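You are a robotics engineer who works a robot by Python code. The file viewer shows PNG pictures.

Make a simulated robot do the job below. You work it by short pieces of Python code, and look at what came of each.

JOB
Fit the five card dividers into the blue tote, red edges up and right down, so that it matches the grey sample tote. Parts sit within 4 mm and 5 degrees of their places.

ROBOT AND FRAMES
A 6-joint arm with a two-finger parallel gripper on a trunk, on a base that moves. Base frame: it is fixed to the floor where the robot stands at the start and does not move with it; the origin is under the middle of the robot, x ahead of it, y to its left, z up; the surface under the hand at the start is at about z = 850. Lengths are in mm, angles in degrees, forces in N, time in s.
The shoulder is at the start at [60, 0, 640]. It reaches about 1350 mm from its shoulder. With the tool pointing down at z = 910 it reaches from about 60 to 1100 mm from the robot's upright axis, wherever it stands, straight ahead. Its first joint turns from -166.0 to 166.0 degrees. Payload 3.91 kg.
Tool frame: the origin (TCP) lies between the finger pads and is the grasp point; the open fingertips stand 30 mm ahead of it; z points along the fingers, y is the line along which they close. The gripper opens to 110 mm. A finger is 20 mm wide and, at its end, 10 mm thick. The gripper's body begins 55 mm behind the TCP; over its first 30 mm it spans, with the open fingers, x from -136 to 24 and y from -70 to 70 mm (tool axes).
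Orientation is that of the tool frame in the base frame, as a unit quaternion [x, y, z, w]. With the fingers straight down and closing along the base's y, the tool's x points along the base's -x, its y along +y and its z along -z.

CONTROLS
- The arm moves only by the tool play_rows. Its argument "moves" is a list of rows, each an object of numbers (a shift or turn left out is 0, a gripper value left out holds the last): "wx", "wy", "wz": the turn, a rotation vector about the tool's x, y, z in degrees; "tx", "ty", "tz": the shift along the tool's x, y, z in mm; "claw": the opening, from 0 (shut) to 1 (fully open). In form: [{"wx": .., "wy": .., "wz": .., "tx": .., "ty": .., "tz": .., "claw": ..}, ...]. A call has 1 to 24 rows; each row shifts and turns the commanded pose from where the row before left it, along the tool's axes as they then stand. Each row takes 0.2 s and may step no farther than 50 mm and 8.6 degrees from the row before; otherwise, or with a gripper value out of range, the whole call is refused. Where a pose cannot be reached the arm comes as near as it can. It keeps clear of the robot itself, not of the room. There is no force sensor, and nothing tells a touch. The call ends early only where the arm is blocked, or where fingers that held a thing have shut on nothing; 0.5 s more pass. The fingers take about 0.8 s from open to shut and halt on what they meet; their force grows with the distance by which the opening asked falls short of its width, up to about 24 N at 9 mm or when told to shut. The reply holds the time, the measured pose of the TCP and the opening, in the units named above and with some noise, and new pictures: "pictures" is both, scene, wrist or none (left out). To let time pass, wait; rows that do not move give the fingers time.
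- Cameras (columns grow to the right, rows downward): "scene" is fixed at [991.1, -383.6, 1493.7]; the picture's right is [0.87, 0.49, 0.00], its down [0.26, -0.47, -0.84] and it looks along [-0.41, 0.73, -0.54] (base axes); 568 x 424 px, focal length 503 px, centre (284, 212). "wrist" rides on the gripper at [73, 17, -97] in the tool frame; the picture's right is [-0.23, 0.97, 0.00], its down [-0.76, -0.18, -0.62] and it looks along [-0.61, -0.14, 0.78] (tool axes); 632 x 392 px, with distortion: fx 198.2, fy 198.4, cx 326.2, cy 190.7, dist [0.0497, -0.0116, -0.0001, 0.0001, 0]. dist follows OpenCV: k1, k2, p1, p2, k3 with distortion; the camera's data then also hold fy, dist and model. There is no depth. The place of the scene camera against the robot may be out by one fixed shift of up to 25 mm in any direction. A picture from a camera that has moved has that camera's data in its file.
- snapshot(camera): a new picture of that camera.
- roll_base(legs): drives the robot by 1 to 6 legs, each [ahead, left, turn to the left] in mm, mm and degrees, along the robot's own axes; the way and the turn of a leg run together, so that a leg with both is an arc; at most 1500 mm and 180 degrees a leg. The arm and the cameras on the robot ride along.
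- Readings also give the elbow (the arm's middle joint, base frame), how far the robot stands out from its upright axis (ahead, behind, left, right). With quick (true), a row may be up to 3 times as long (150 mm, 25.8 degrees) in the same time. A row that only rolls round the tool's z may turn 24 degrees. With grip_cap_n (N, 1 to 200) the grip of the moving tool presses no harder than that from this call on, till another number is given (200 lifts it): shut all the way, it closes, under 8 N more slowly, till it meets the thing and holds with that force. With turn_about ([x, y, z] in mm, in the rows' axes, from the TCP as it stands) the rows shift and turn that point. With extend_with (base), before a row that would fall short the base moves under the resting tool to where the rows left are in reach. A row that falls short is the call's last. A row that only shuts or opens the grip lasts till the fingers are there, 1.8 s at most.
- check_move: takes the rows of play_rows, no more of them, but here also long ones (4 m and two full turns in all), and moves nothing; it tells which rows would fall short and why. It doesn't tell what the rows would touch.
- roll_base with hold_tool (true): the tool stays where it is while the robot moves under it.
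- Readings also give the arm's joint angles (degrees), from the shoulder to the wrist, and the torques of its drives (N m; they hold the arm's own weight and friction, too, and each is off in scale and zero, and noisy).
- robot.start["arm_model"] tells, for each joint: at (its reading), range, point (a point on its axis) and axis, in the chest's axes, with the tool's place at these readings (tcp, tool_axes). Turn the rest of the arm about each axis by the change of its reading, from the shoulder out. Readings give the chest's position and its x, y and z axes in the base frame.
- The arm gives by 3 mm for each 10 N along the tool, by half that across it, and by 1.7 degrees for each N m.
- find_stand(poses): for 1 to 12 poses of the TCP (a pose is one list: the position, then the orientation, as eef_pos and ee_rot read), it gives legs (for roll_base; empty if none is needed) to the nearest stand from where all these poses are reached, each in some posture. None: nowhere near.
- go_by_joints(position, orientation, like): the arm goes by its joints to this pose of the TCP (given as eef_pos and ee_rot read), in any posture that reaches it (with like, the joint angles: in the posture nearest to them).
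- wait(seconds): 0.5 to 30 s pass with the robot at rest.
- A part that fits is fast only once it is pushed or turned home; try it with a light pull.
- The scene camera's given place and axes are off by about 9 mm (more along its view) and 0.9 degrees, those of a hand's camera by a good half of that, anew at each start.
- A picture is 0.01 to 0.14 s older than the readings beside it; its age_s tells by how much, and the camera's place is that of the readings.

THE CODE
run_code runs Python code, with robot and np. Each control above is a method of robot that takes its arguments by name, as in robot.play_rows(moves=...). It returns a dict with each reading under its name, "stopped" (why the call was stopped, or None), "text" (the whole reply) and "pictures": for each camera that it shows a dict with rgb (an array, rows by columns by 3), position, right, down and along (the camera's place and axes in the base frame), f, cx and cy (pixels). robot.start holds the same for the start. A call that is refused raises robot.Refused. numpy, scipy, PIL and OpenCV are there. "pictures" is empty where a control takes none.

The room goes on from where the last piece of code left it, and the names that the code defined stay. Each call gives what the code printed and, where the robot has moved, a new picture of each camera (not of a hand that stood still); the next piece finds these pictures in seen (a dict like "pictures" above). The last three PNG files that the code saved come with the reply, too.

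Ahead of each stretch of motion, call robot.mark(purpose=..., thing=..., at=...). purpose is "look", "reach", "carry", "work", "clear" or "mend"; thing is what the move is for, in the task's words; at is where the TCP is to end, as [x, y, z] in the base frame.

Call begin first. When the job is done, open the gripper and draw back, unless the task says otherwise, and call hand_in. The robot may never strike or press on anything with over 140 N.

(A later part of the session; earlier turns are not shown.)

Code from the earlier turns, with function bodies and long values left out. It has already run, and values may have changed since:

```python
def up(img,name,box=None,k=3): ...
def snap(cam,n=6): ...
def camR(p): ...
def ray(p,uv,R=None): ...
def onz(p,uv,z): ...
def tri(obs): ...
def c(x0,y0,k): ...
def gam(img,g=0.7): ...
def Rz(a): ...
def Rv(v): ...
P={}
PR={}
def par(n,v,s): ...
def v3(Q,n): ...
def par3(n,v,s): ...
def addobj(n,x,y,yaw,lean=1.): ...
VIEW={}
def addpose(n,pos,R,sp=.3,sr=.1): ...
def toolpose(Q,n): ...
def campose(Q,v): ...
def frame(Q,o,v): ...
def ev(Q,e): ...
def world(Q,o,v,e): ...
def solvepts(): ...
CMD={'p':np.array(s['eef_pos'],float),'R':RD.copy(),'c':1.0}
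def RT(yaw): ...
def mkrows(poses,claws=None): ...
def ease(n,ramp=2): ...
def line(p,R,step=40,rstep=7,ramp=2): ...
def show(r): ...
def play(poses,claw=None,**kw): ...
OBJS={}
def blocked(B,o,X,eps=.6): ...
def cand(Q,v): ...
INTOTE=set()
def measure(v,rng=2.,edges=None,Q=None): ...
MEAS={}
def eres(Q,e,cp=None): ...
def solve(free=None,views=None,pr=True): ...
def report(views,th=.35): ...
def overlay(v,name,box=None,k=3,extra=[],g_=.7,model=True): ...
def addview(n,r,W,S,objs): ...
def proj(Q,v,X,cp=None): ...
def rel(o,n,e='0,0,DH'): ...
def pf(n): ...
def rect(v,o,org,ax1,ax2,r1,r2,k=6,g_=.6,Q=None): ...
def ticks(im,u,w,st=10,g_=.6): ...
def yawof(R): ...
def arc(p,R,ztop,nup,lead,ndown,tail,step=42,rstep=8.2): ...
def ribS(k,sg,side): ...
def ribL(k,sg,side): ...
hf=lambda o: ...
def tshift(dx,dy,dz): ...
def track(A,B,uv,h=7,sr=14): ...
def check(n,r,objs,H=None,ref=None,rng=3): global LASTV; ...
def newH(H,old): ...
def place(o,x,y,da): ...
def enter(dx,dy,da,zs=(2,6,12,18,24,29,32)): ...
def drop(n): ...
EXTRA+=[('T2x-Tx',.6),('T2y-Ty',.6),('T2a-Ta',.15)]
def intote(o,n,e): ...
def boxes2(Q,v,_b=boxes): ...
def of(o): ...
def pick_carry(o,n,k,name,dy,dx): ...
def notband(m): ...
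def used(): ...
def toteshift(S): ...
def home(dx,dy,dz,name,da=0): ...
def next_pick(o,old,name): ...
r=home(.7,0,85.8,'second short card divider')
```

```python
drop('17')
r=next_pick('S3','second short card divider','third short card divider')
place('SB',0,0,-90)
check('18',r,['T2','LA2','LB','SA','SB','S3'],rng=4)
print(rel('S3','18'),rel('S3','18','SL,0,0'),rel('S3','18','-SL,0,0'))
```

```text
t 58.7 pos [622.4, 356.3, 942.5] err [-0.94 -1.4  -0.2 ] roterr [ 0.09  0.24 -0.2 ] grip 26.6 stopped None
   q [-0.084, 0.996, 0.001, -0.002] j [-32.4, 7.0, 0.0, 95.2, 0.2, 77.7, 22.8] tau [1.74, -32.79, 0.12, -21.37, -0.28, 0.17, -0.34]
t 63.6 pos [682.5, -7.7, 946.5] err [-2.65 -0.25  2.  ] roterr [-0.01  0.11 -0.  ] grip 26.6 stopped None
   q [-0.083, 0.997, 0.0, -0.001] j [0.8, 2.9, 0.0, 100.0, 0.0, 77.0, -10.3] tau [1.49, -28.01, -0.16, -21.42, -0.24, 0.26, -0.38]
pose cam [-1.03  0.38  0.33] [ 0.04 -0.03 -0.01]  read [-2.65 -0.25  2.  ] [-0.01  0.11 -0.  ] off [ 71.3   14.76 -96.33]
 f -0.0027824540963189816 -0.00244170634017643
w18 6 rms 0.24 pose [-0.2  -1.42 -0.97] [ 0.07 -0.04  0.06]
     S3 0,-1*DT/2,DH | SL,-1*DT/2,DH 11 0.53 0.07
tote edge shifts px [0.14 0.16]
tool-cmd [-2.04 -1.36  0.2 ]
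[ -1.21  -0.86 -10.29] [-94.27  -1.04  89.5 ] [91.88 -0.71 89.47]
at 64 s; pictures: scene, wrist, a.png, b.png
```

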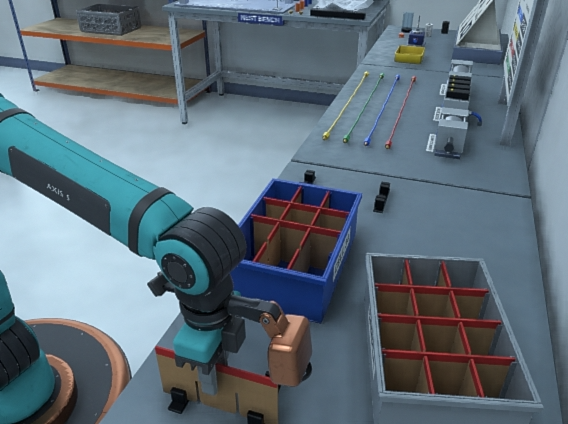

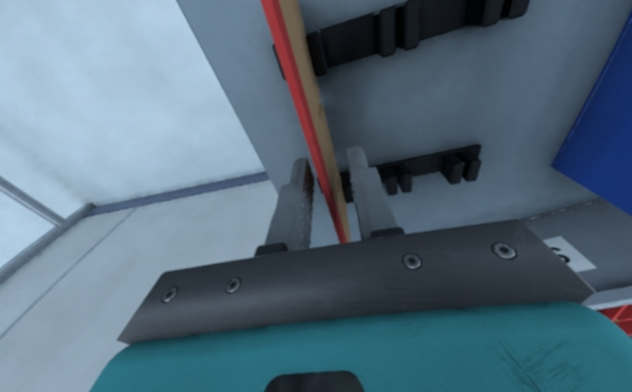

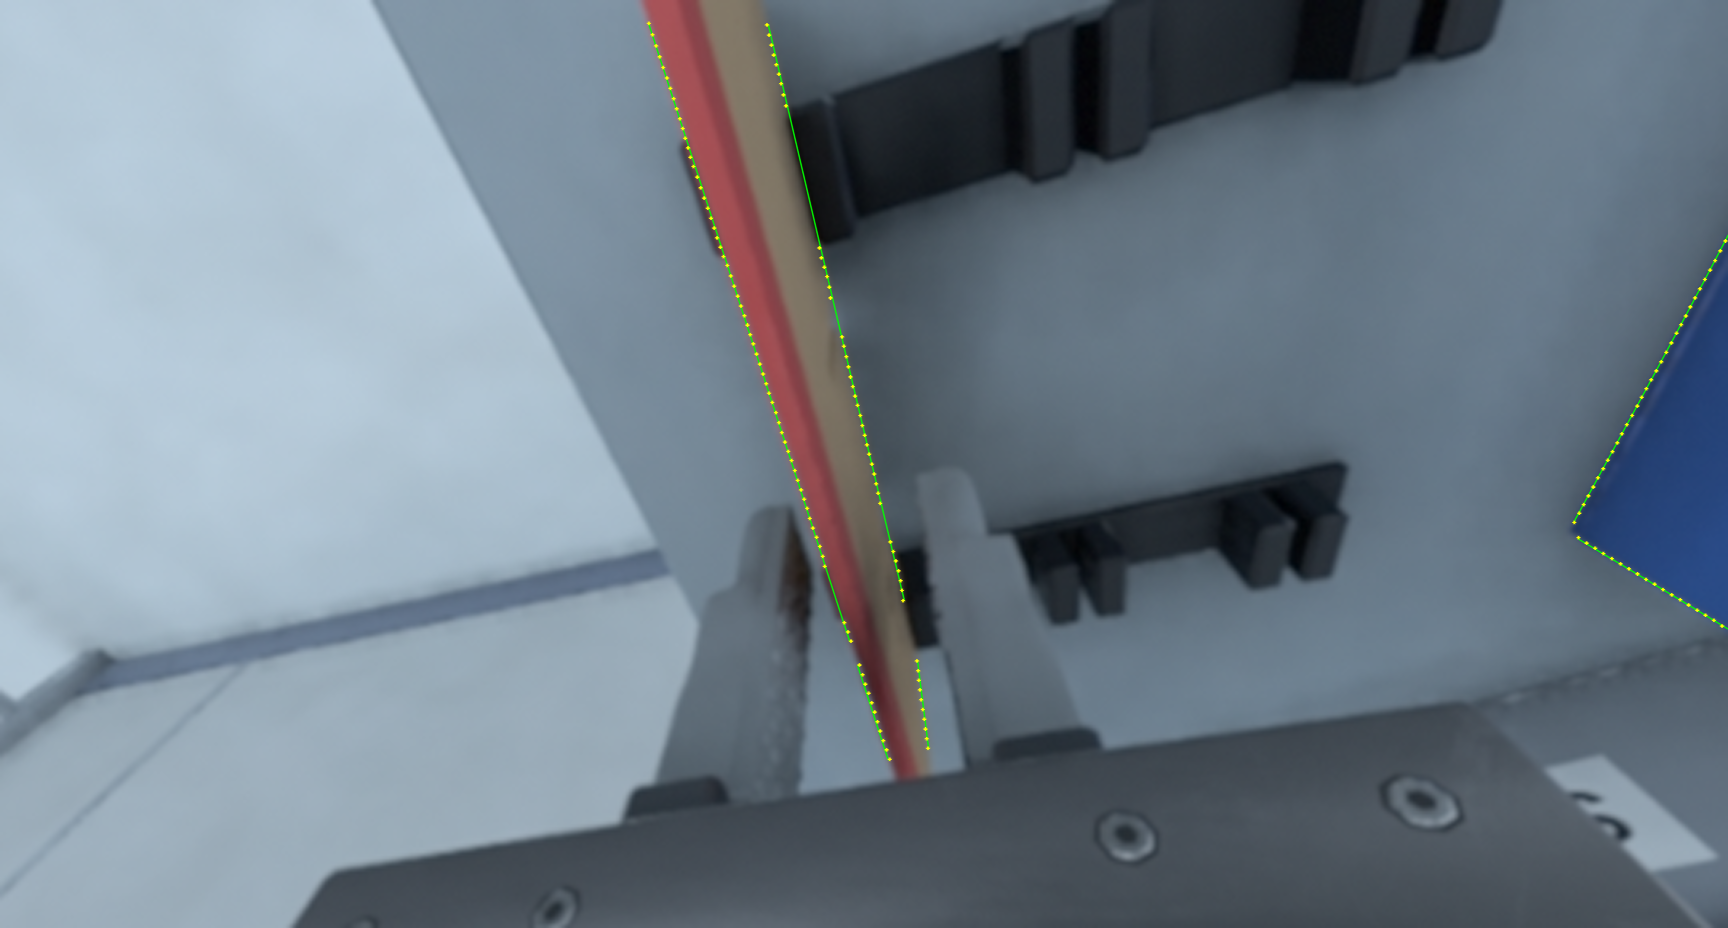

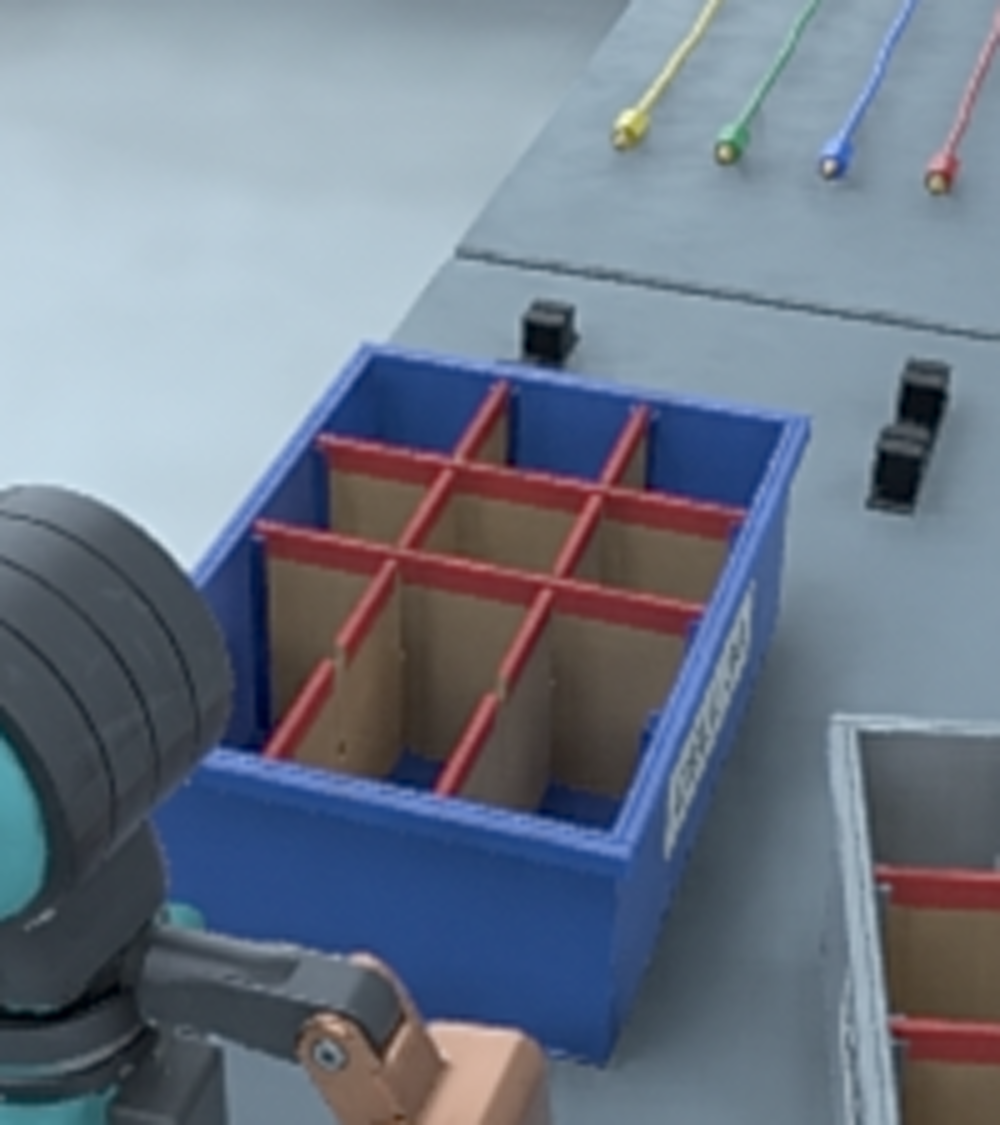

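```python
r=pick_carry('S3','18',-1,'third short card divider',-0.8,-1.2)
addobj('T3',P['T2x'],P['T2y'],P['T2a']);TN='T3';EXTRA+=[('T3x-T2x',.4),('T3y-T2y',.4),('T3a-T2a',.1)]
place('LA3',0,32.3,0);place('LB3',0,-31.5,0)
for o in('LA3','LB3','SA','SB'): par(o+'z',-1.1,.5)
objs=['T3','LA3','LB3','SA','SB','HS3']
check('19',r,objs,'HS3')
def refine(n,H):
    for it in range(2):
        MEAS['w'+n]=measure('w'+n,1.5);MEAS['s'+n]=[m for m in measure('s'+n,1.5) if notband(m)]
        solve(pf(n)+sum([hf(o) if o[0]=='H' else of(o) for o in OBJS['w'+n]],[]),['w'+n,'s'+n],pr=False)
    report(['w'+n,'s'+n])
    for o in OBJS['w'+n][1:]:
        L='LL' if 'L' in o else 'SL'
        print(o,*[intote(o,n,e_) for e_ in(f'{L},0,0',f'-{L},0,0',f'{L},0,DH',f'-{L},0,DH')])
refine('19','HS3')
```

```text
t 64.3 pos [682.2, -9.9, 944.8] err [-3.08 -1.66  0.3 ] roterr [ 0.1   0.12 -0.  ] grip 2.4 stopped None
   q [-0.083, 0.997, 0.001, -0.001] j [0.9, 2.9, 0.0, 99.9, 0.0, 77.1, -10.4] tau [1.79, -28.82, -0.18, -21.42, -0.16, 0.14, -0.51]
t 68.4 pos [634.8, 284.4, 1055.3] err [-0.27 -2.14 -0.7 ] roterr [-0.01  0.11 -0.02] grip 2.4 stopped None
   q [-0.083, 0.997, 0.0, -0.001] j [-26.4, 4.3, 0.0, 86.7, 0.0, 88.9, 16.9] tau [2.17, -29.91, 0.37, -21.44, -0.33, 0.17, -0.49]
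pose cam [-0.37 -0.26 -0.73] [ 0.01  0.1  -0.02]  read [-0.27 -2.14 -0.7 ] [-0.01  0.11 -0.02] off [ 72.79  16.28 -97.97]
HS3t0 -0.85±0.23; HS3t1 0.08±0.09; HS3t2 -10.31±0.24; HS3r0 -0.04±0.07; HS3r1 -0.05±0.17; HS3r2 -0.01±0.07 f -0.0027824540963189816 -0.00244170634017643
w19 29 rms 0.25 pose [ 0.36 -1.01  0.69] [ 0.2  -0.07  0.03]
     LB3 pL+gp,-1*DT/2,DH | LL,-1*DT/2,DH 25 -0.48 0.06
     SA -SL,1*DT/2,DH | 0,1*DT/2,DH 25 -0.35 0.25
     SA -SL,-1*DT/2,DH-RB | 0,-1*DT/2,DH-RB 19 -0.50 0.08
     SB 0,1*DT/2,DH | SL,1*DT/2,DH 23 0.38 0.16
s19 7 rms 0.24 pose [ 0.36 -1.01  0.69] [ 0.2  -0.07  0.03]
tote edge shifts px [0.02 0.1  0.12 0.11 0.16 0.12]
[-71.94 -93.29 117.29] [-72.19  92.86 117.17] [-72.37 -93.23 217.06] [-72.61  92.92 216.94]
tool-cmd [ 0.04 -2.21 -0.03]
w19 28 rms 0.16 pose [ 0.35 -0.68  1.02] [ 0.06 -0.11 -0.01]
s19 17 rms 0.20 pose [ 0.35 -0.68  1.02] [ 0.06 -0.11 -0.01]
LA3 [143.35  32.21   5.28] [-142.89   32.77    5.28] [143.35  32.18 105.06] [-142.89   32.74  105.06]
LB3 [143.25 -31.01   5.19] [-143.    -30.51    5.19] [143.25 -31.89 104.96] [-143.    -31.39  104.96]
SA [ 71.79 -92.98   5.01] [71.09 93.17  5.01] [ 72.05 -92.98 104.79] [ 71.35  93.17 104.79]
SB [  0.55 -92.86   4.85] [ 0.18 93.29  4.85] [  0.7  -92.86 104.62] [  0.32  93.29 104.62]
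HS3 [-71.79 -93.29 117.17] [-71.95  92.86 117.08] [-72.   -93.25 216.94] [-72.16  92.9  216.86]
at 68 s; pictures: scene, wrist, a.png, b.png
```

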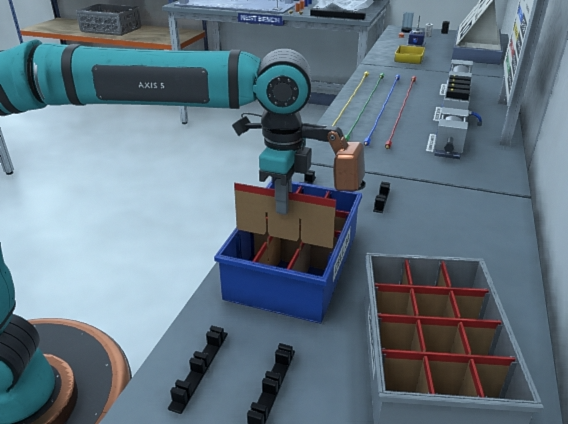

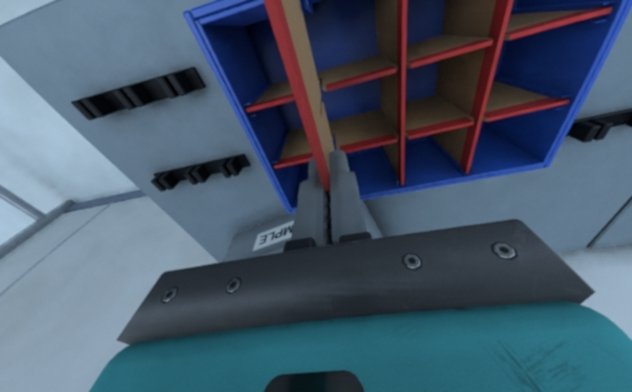

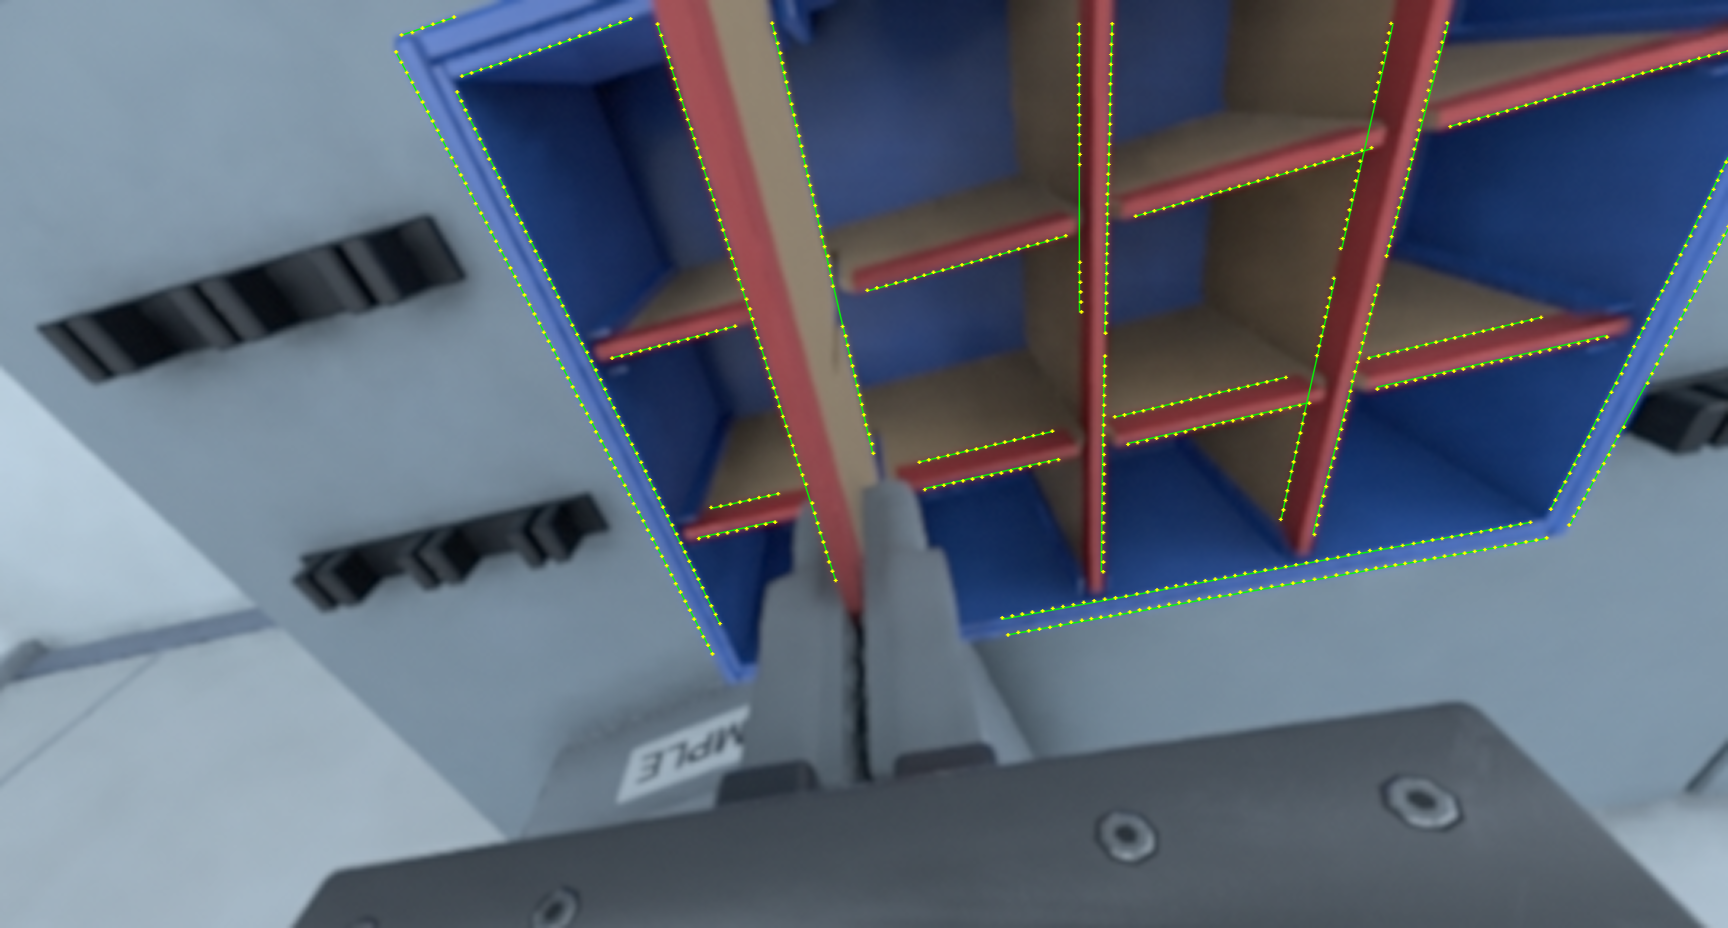

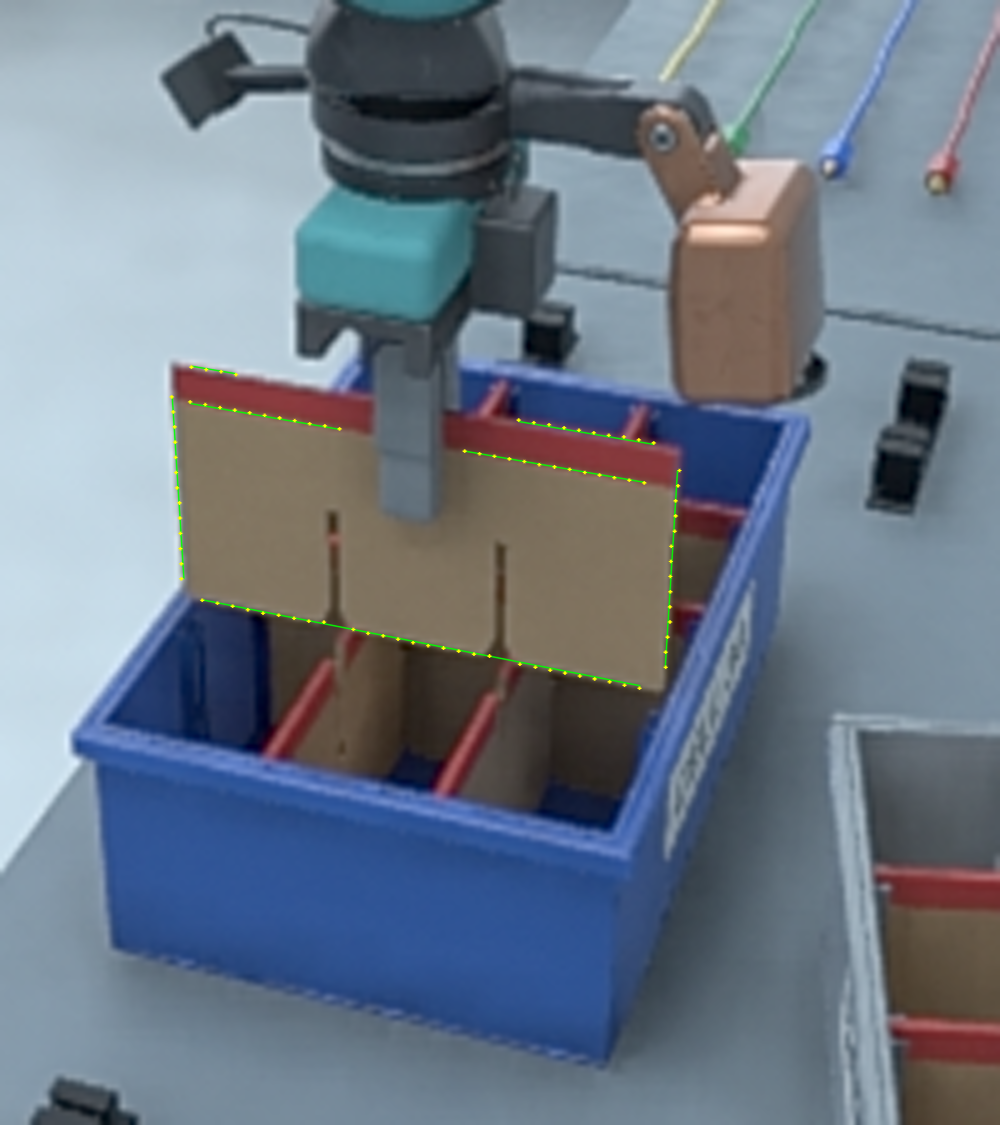

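```python
r=enter(.4,.6,0,(2,6,11,16,21,26,30))
newH('HS3b','HS3')
check('20',r,objs[:-1]+['HS3b'],'HS3b')
```

```text
t 70.8 pos [634.7, 285.0, 1026.5] err [ 0.29 -1.84  0.5 ] roterr [-0.01  0.11 -0.02] grip 2.4 stopped None
   q [-0.083, 0.997, 0.0, -0.001] j [-26.5, 4.1, 0.0, 90.1, 0.0, 85.8, 17.0] tau [1.19, -29.54, 0.45, -21.27, -0.23, 0.28, -0.34]
pose cam [-0.44  0.07  0.14] [ 0.03  0.12 -0.03]  read [ 0.29 -1.84  0.5 ] [-0.01  0.11 -0.02] off [ 73.4   16.4  -97.64]
HS3bt0 -0.60±0.24; HS3bt1 0.02±0.08; HS3bt2 -9.46±0.24; HS3br0 -0.08±0.06; HS3br1 -0.01±0.19; HS3br2 -0.08±0.07 f -0.0027824540963189816 -0.00244170634017643
w20 29 rms 0.17 pose [-0.42 -0.58  0.23] [-0.06 -0.07 -0.01]
s20 7 rms 0.23 pose [-0.42 -0.58  0.23] [-0.06 -0.07 -0.01]
tote edge shifts px [0.03 0.03 0.09 0.1  0.1  0.09]
[-70.99 -92.    86.89] [-71.26  94.15  87.03] [-71.06 -92.07 186.67] [-71.33  94.08 186.81]
tool-cmd [-0.5  -1.47  0.56]
at 71 s; pictures: scene, wrist, a.png, b.png
```

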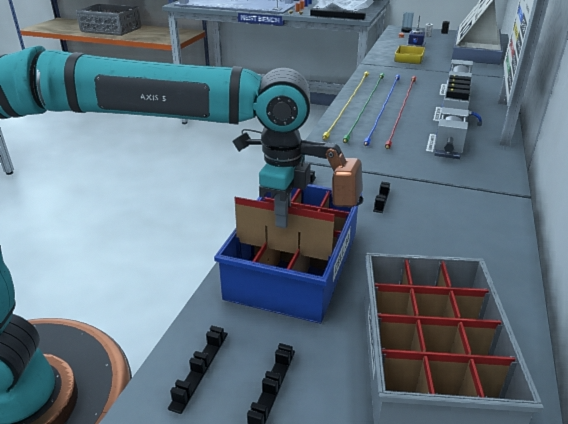

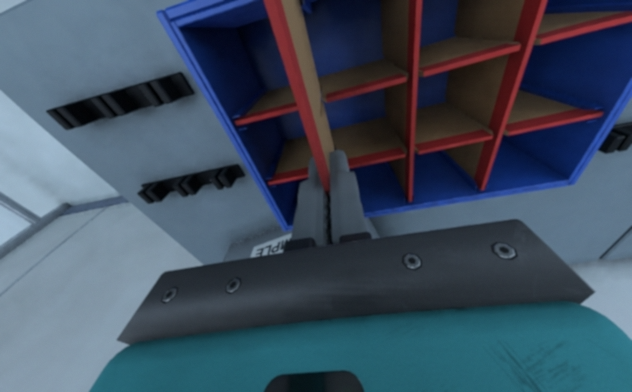

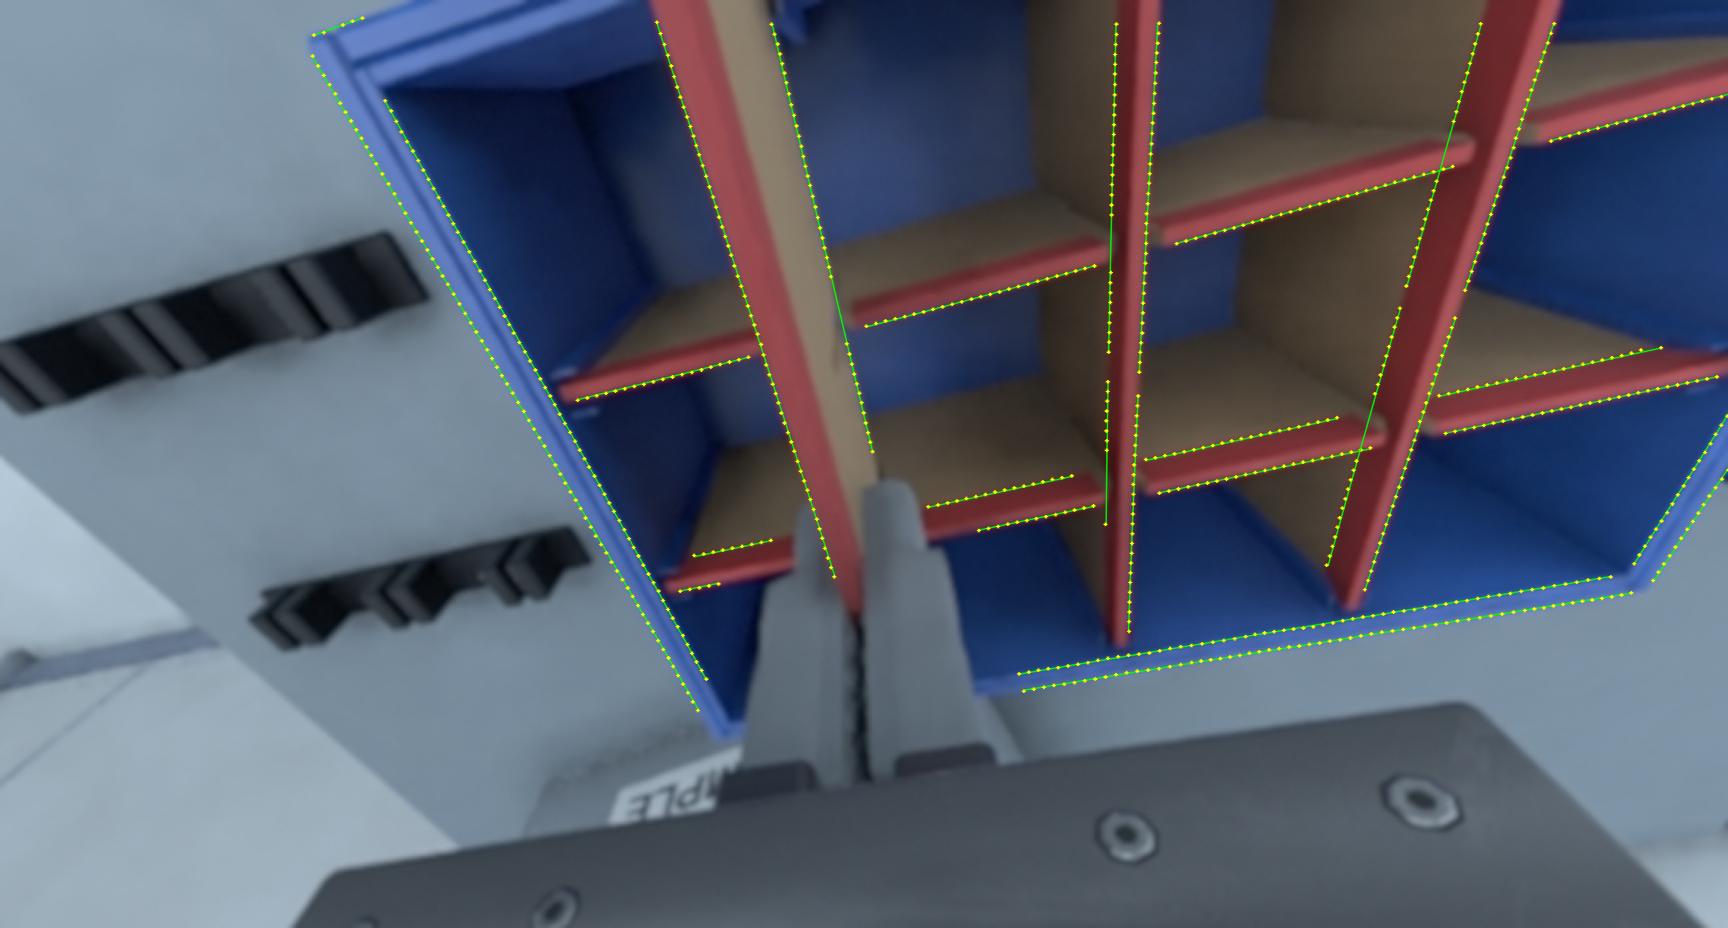

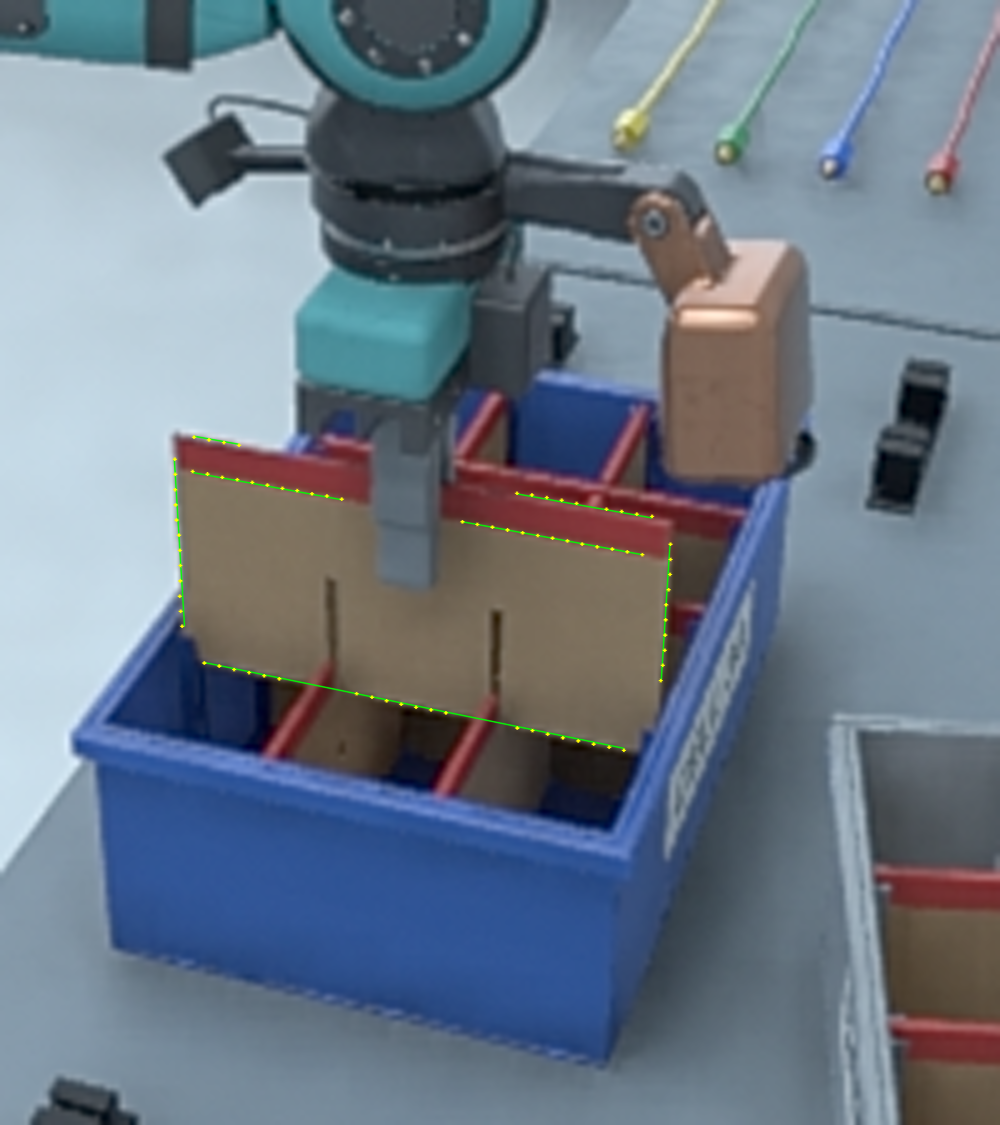

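```python
r=home(-.2,-.6,85,'third short card divider')
newH('HS3c','HS3');INTOTE.add('HS3c')
check('21',r,objs[:-1]+['HS3c'],'HS3c')
```

```text
t 73.5 pos [633.1, 286.0, 942.8] err [-1.94 -0.74  1.8 ] roterr [-0.01  0.11 -0.02] grip 2.4 stopped None
   q [-0.083, 0.997, 0.0, -0.001] j [-26.6, 4.6, 0.0, 98.2, 0.0, 77.1, 17.0] tau [1.96, -28.03, 0.0, -19.85, -0.43, -0.18, -0.4]
pose cam [-1.56 -0.15  1.43] [ 0.03  0.06 -0.05]  read [-1.94 -0.74  1.8 ] [-0.01  0.11 -0.02] off [ 72.53  14.91 -97.63]
HS3ct0 -0.74±3.00; HS3ct1 0.07±0.08; HS3ct2 -10.31±0.31; HS3cr0 -0.05±0.10; HS3cr1 0.03±0.25; HS3cr2 0.01±0.08 f -0.0027824540963189816 -0.00244170634017643
w21 22 rms 0.37 pose [ 0.67 -0.74  0.76] [0.01 0.13 0.07]
     T3 -1*RL,-RW,TH | -1*RL,RW,TH 77 -0.34 0.18
     T3 -1*(RL-lip-wall),-RW+lip+wall,TH | -1*(RL-lip-wall),RW-lip-wall,TH 80 0.35 0.16
     T3 -RL,-1*RW,TH | RL,-1*RW,TH 12 -0.63 0.07
     T3 -RL+lip+wall,-1*(RW-lip-wall),TH | RL-lip-wall,-1*(RW-lip-wall),TH 14 -0.44 0.12
     LA3 -LL,-1*DT/2,DH | -pL-gp,-1*DT/2,DH 39 -0.40 0.08
     LB3 -LL,1*DT/2,DH-RB | -pL-gp,1*DT/2,DH-RB 8 0.40 0.18
     LB3 -pL+gp,1*DT/2,DH-RB | -gp,1*DT/2,DH-RB 19 0.66 0.07
     LB3 gp,-1*DT/2,DH | pL-gp,-1*DT/2,DH 21 0.59 0.06
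     LB3 gp,1*DT/2,DH-RB | pL-gp,1*DT/2,DH-RB 32 0.68 0.07
     SA -SL,-1*DT/2,DH-RB | 0,-1*DT/2,DH-RB 7 -0.41 0.05
     SA 0,-1*DT/2,DH-RB | SL,-1*DT/2,DH-RB 26 -0.62 0.11
     SB -SL,1*DT/2,DH | 0,1*DT/2,DH 54 0.32 0.20
s21 4 rms 0.16 pose [ 0.67 -0.74  0.76] [0.01 0.13 0.07]
tote edge shifts px [-0.29  0.06  0.09  0.12 -0.13]
[-70.69 -91.91   4.24] [-70.89  94.24   5.01] [-70.88 -92.32 104.01] [-71.08  93.83 104.79]
tool-cmd [-1.08 -1.18  2.37]
at 74 s; pictures: scene, wrist, a.png, b.png
```

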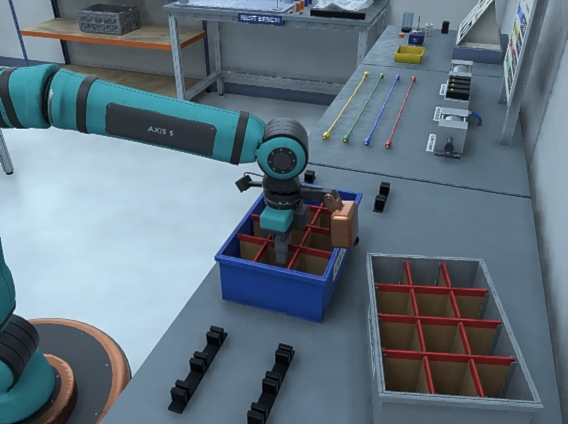

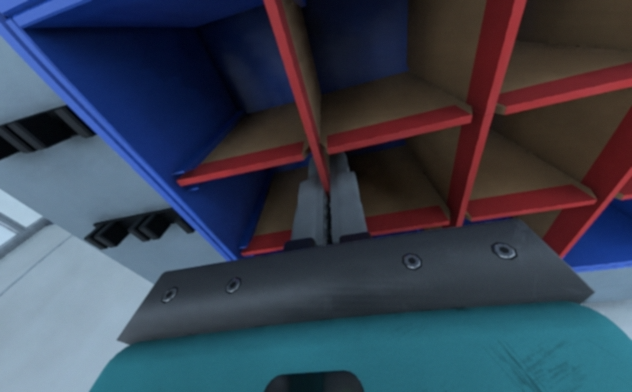

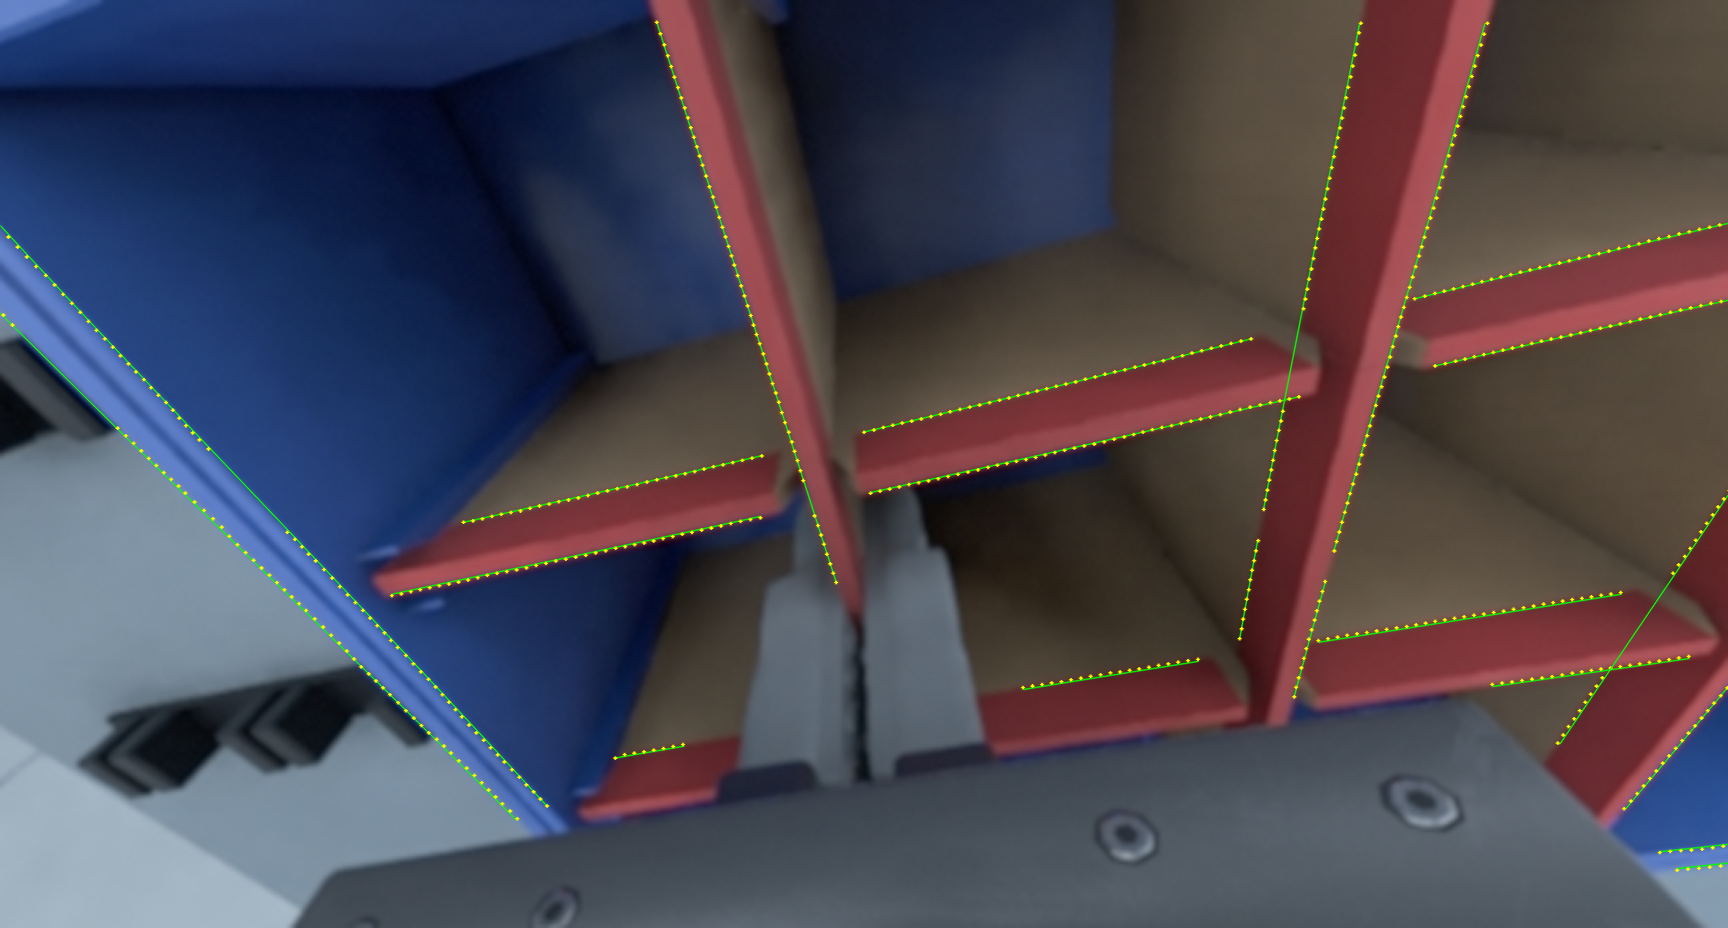

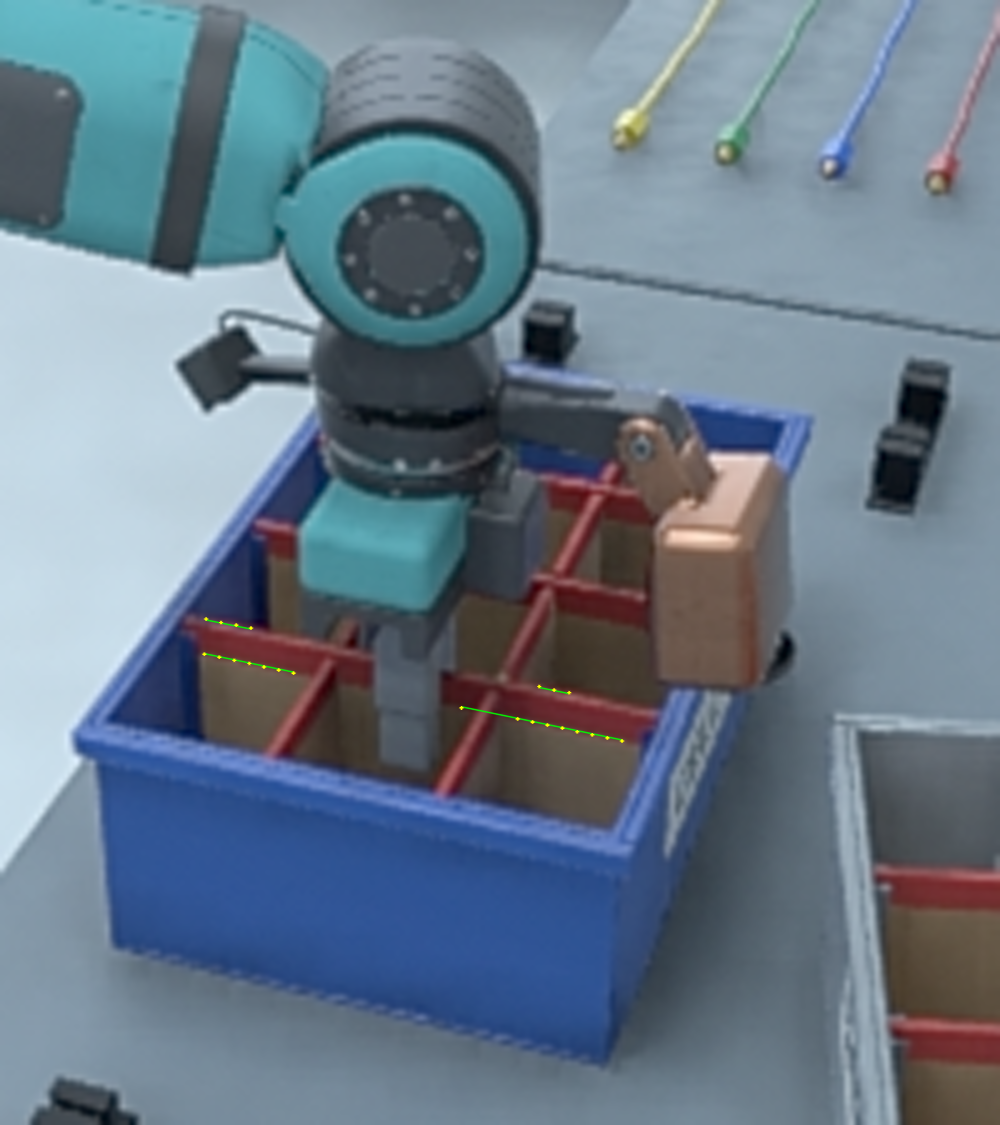

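```python
drop('21')
end=np.array([600,300,1130.])
robot.mark(purpose='clear',thing='third short card divider',at=[float(x) for x in end])
r=play([(CMD['p']+[0,0,2],CMD['R'])]*2,0.24)
p0=CMD['p'].copy();u=ease(9,2);k=np.r_[0,0,0,ease(6,2)]
r=play([(np.r_[(p0+(end-p0)*b_)[:2],p0[2]+(end[2]-p0[2])*a_],CMD['R']) for a_,b_ in zip(u,k)],[float(.24+.76*min(1,b_)) for b_ in k])
addobj('T4',P['T3x'],P['T3y'],P['T3a']);TN='T4'
place('LA4',0,32,0);place('LB4',0,-32,0);place('SA4',P['pL'],0,-90);place('SB4',0,0,-90);place('SC4',-P['pL'],0,-90)
objs=['T4','LA4','LB4','SA4','SB4','SC4']
for o in objs[1:]:
    par(o+'z',-1.1,4)
    for k_ in 'xy': PR[o+k_]=(P[o+k_],3)
check('22',r,objs);refine('22',None)
print('tote moved',P['T4x']-P['Tx'],P['T4y']-P['Ty'],P['T4a']-P['Ta'])
up(gam(VIEW['w22']['avg']),'a.png',(190,20,560,240),5)
up(gam(VIEW['s22']['avg']),'b.png',(200,160,560,424),5)
```

```text
t 74.3 pos [633.9, 286.3, 943.1] err [-1.14 -0.44  0.1 ] roterr [-0.02  0.23 -0.02] grip 26.3 stopped None
   q [-0.083, 0.997, 0.0, -0.002] j [-26.5, 4.7, 0.0, 98.0, 0.0, 77.3, 17.0] tau [1.77, -28.81, -0.03, -21.91, -0.33, 0.28, -0.4]
t 76.5 pos [599.1, 300.0, 1131.8] err [-0.9  0.   1.8] roterr [-0.22 -0.13 -0.02] grip 110.1 stopped None
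   q [-0.083, 0.997, -0.002, 0.001] j [-29.1, 2.7, 0.0, 80.8, -0.2, 96.5, 19.6] tau [1.47, -26.97, 0.01, -20.94, -0.21, 0.23, -0.36]
pose cam [-1.37 -0.67  0.17] [-0.14  0.03 -0.02]  read [-0.9  0.   1.8] [-0.22 -0.13 -0.02] off [ 73.58  13.82 -96.37]
 f -0.0027824540963189816 -0.00244170634017643
w22 26 rms 0.26 pose [-0.   -2.65 -0.64] [ 0.11 -0.05 -0.01]
     T4 -RL+lip+wall,-1*(RW-lip-wall),TH | RL-lip-wall,-1*(RW-lip-wall),TH 36 0.33 0.17
     SB4 -SL,1*DT/2,DH | 0,1*DT/2,DH 27 0.39 0.12
     SB4 0,1*DT/2,DH | SL,1*DT/2,DH 17 0.61 0.19
     SC4 -SL,-1*DT/2,DH | 0,-1*DT/2,DH 25 -0.40 0.08
     SC4 0,-1*DT/2,DH | SL,-1*DT/2,DH 16 -0.51 0.15
tote edge shifts px [-0.29  0.09  0.1   0.1   0.07 -0.12]
tool-cmd [-1.14 -2.98  0.34]
w22 26 rms 0.16 pose [ 0.15 -1.16 -0.37] [-0.01 -0.01  0.  ]
s22 21 rms 0.13 pose [ 0.15 -1.16 -0.37] [-0.01 -0.01  0.  ]
LA4 [142.45  32.48   6.65] [-143.8    32.51    6.65] [142.45  32.51 106.43] [-143.8    32.53  106.43]
LB4 [142.36 -30.47   6.35] [-143.88  -30.63    6.35] [142.36 -31.4  106.12] [-143.88  -31.57  106.12]
SA4 [ 71.88 -92.93   5.68] [71.53 93.22  5.68] [ 72.09 -92.93 105.46] [ 71.75  93.22 105.46]
SB4 [  1.13 -92.85   4.56] [ 0.74 93.31  4.56] [  1.31 -92.85 104.33] [  0.92  93.31 104.33]
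SC4 [-72.44 -92.71   5.23] [-71.7   93.44   5.23] [-72.4  -92.71 105.  ] [-71.65  93.44 105.  ]
tote moved 0.1359247916973345 0.7554422220208039 0.08914469837181116
at 77 s; pictures: scene, wrist, a.png, b.png
```

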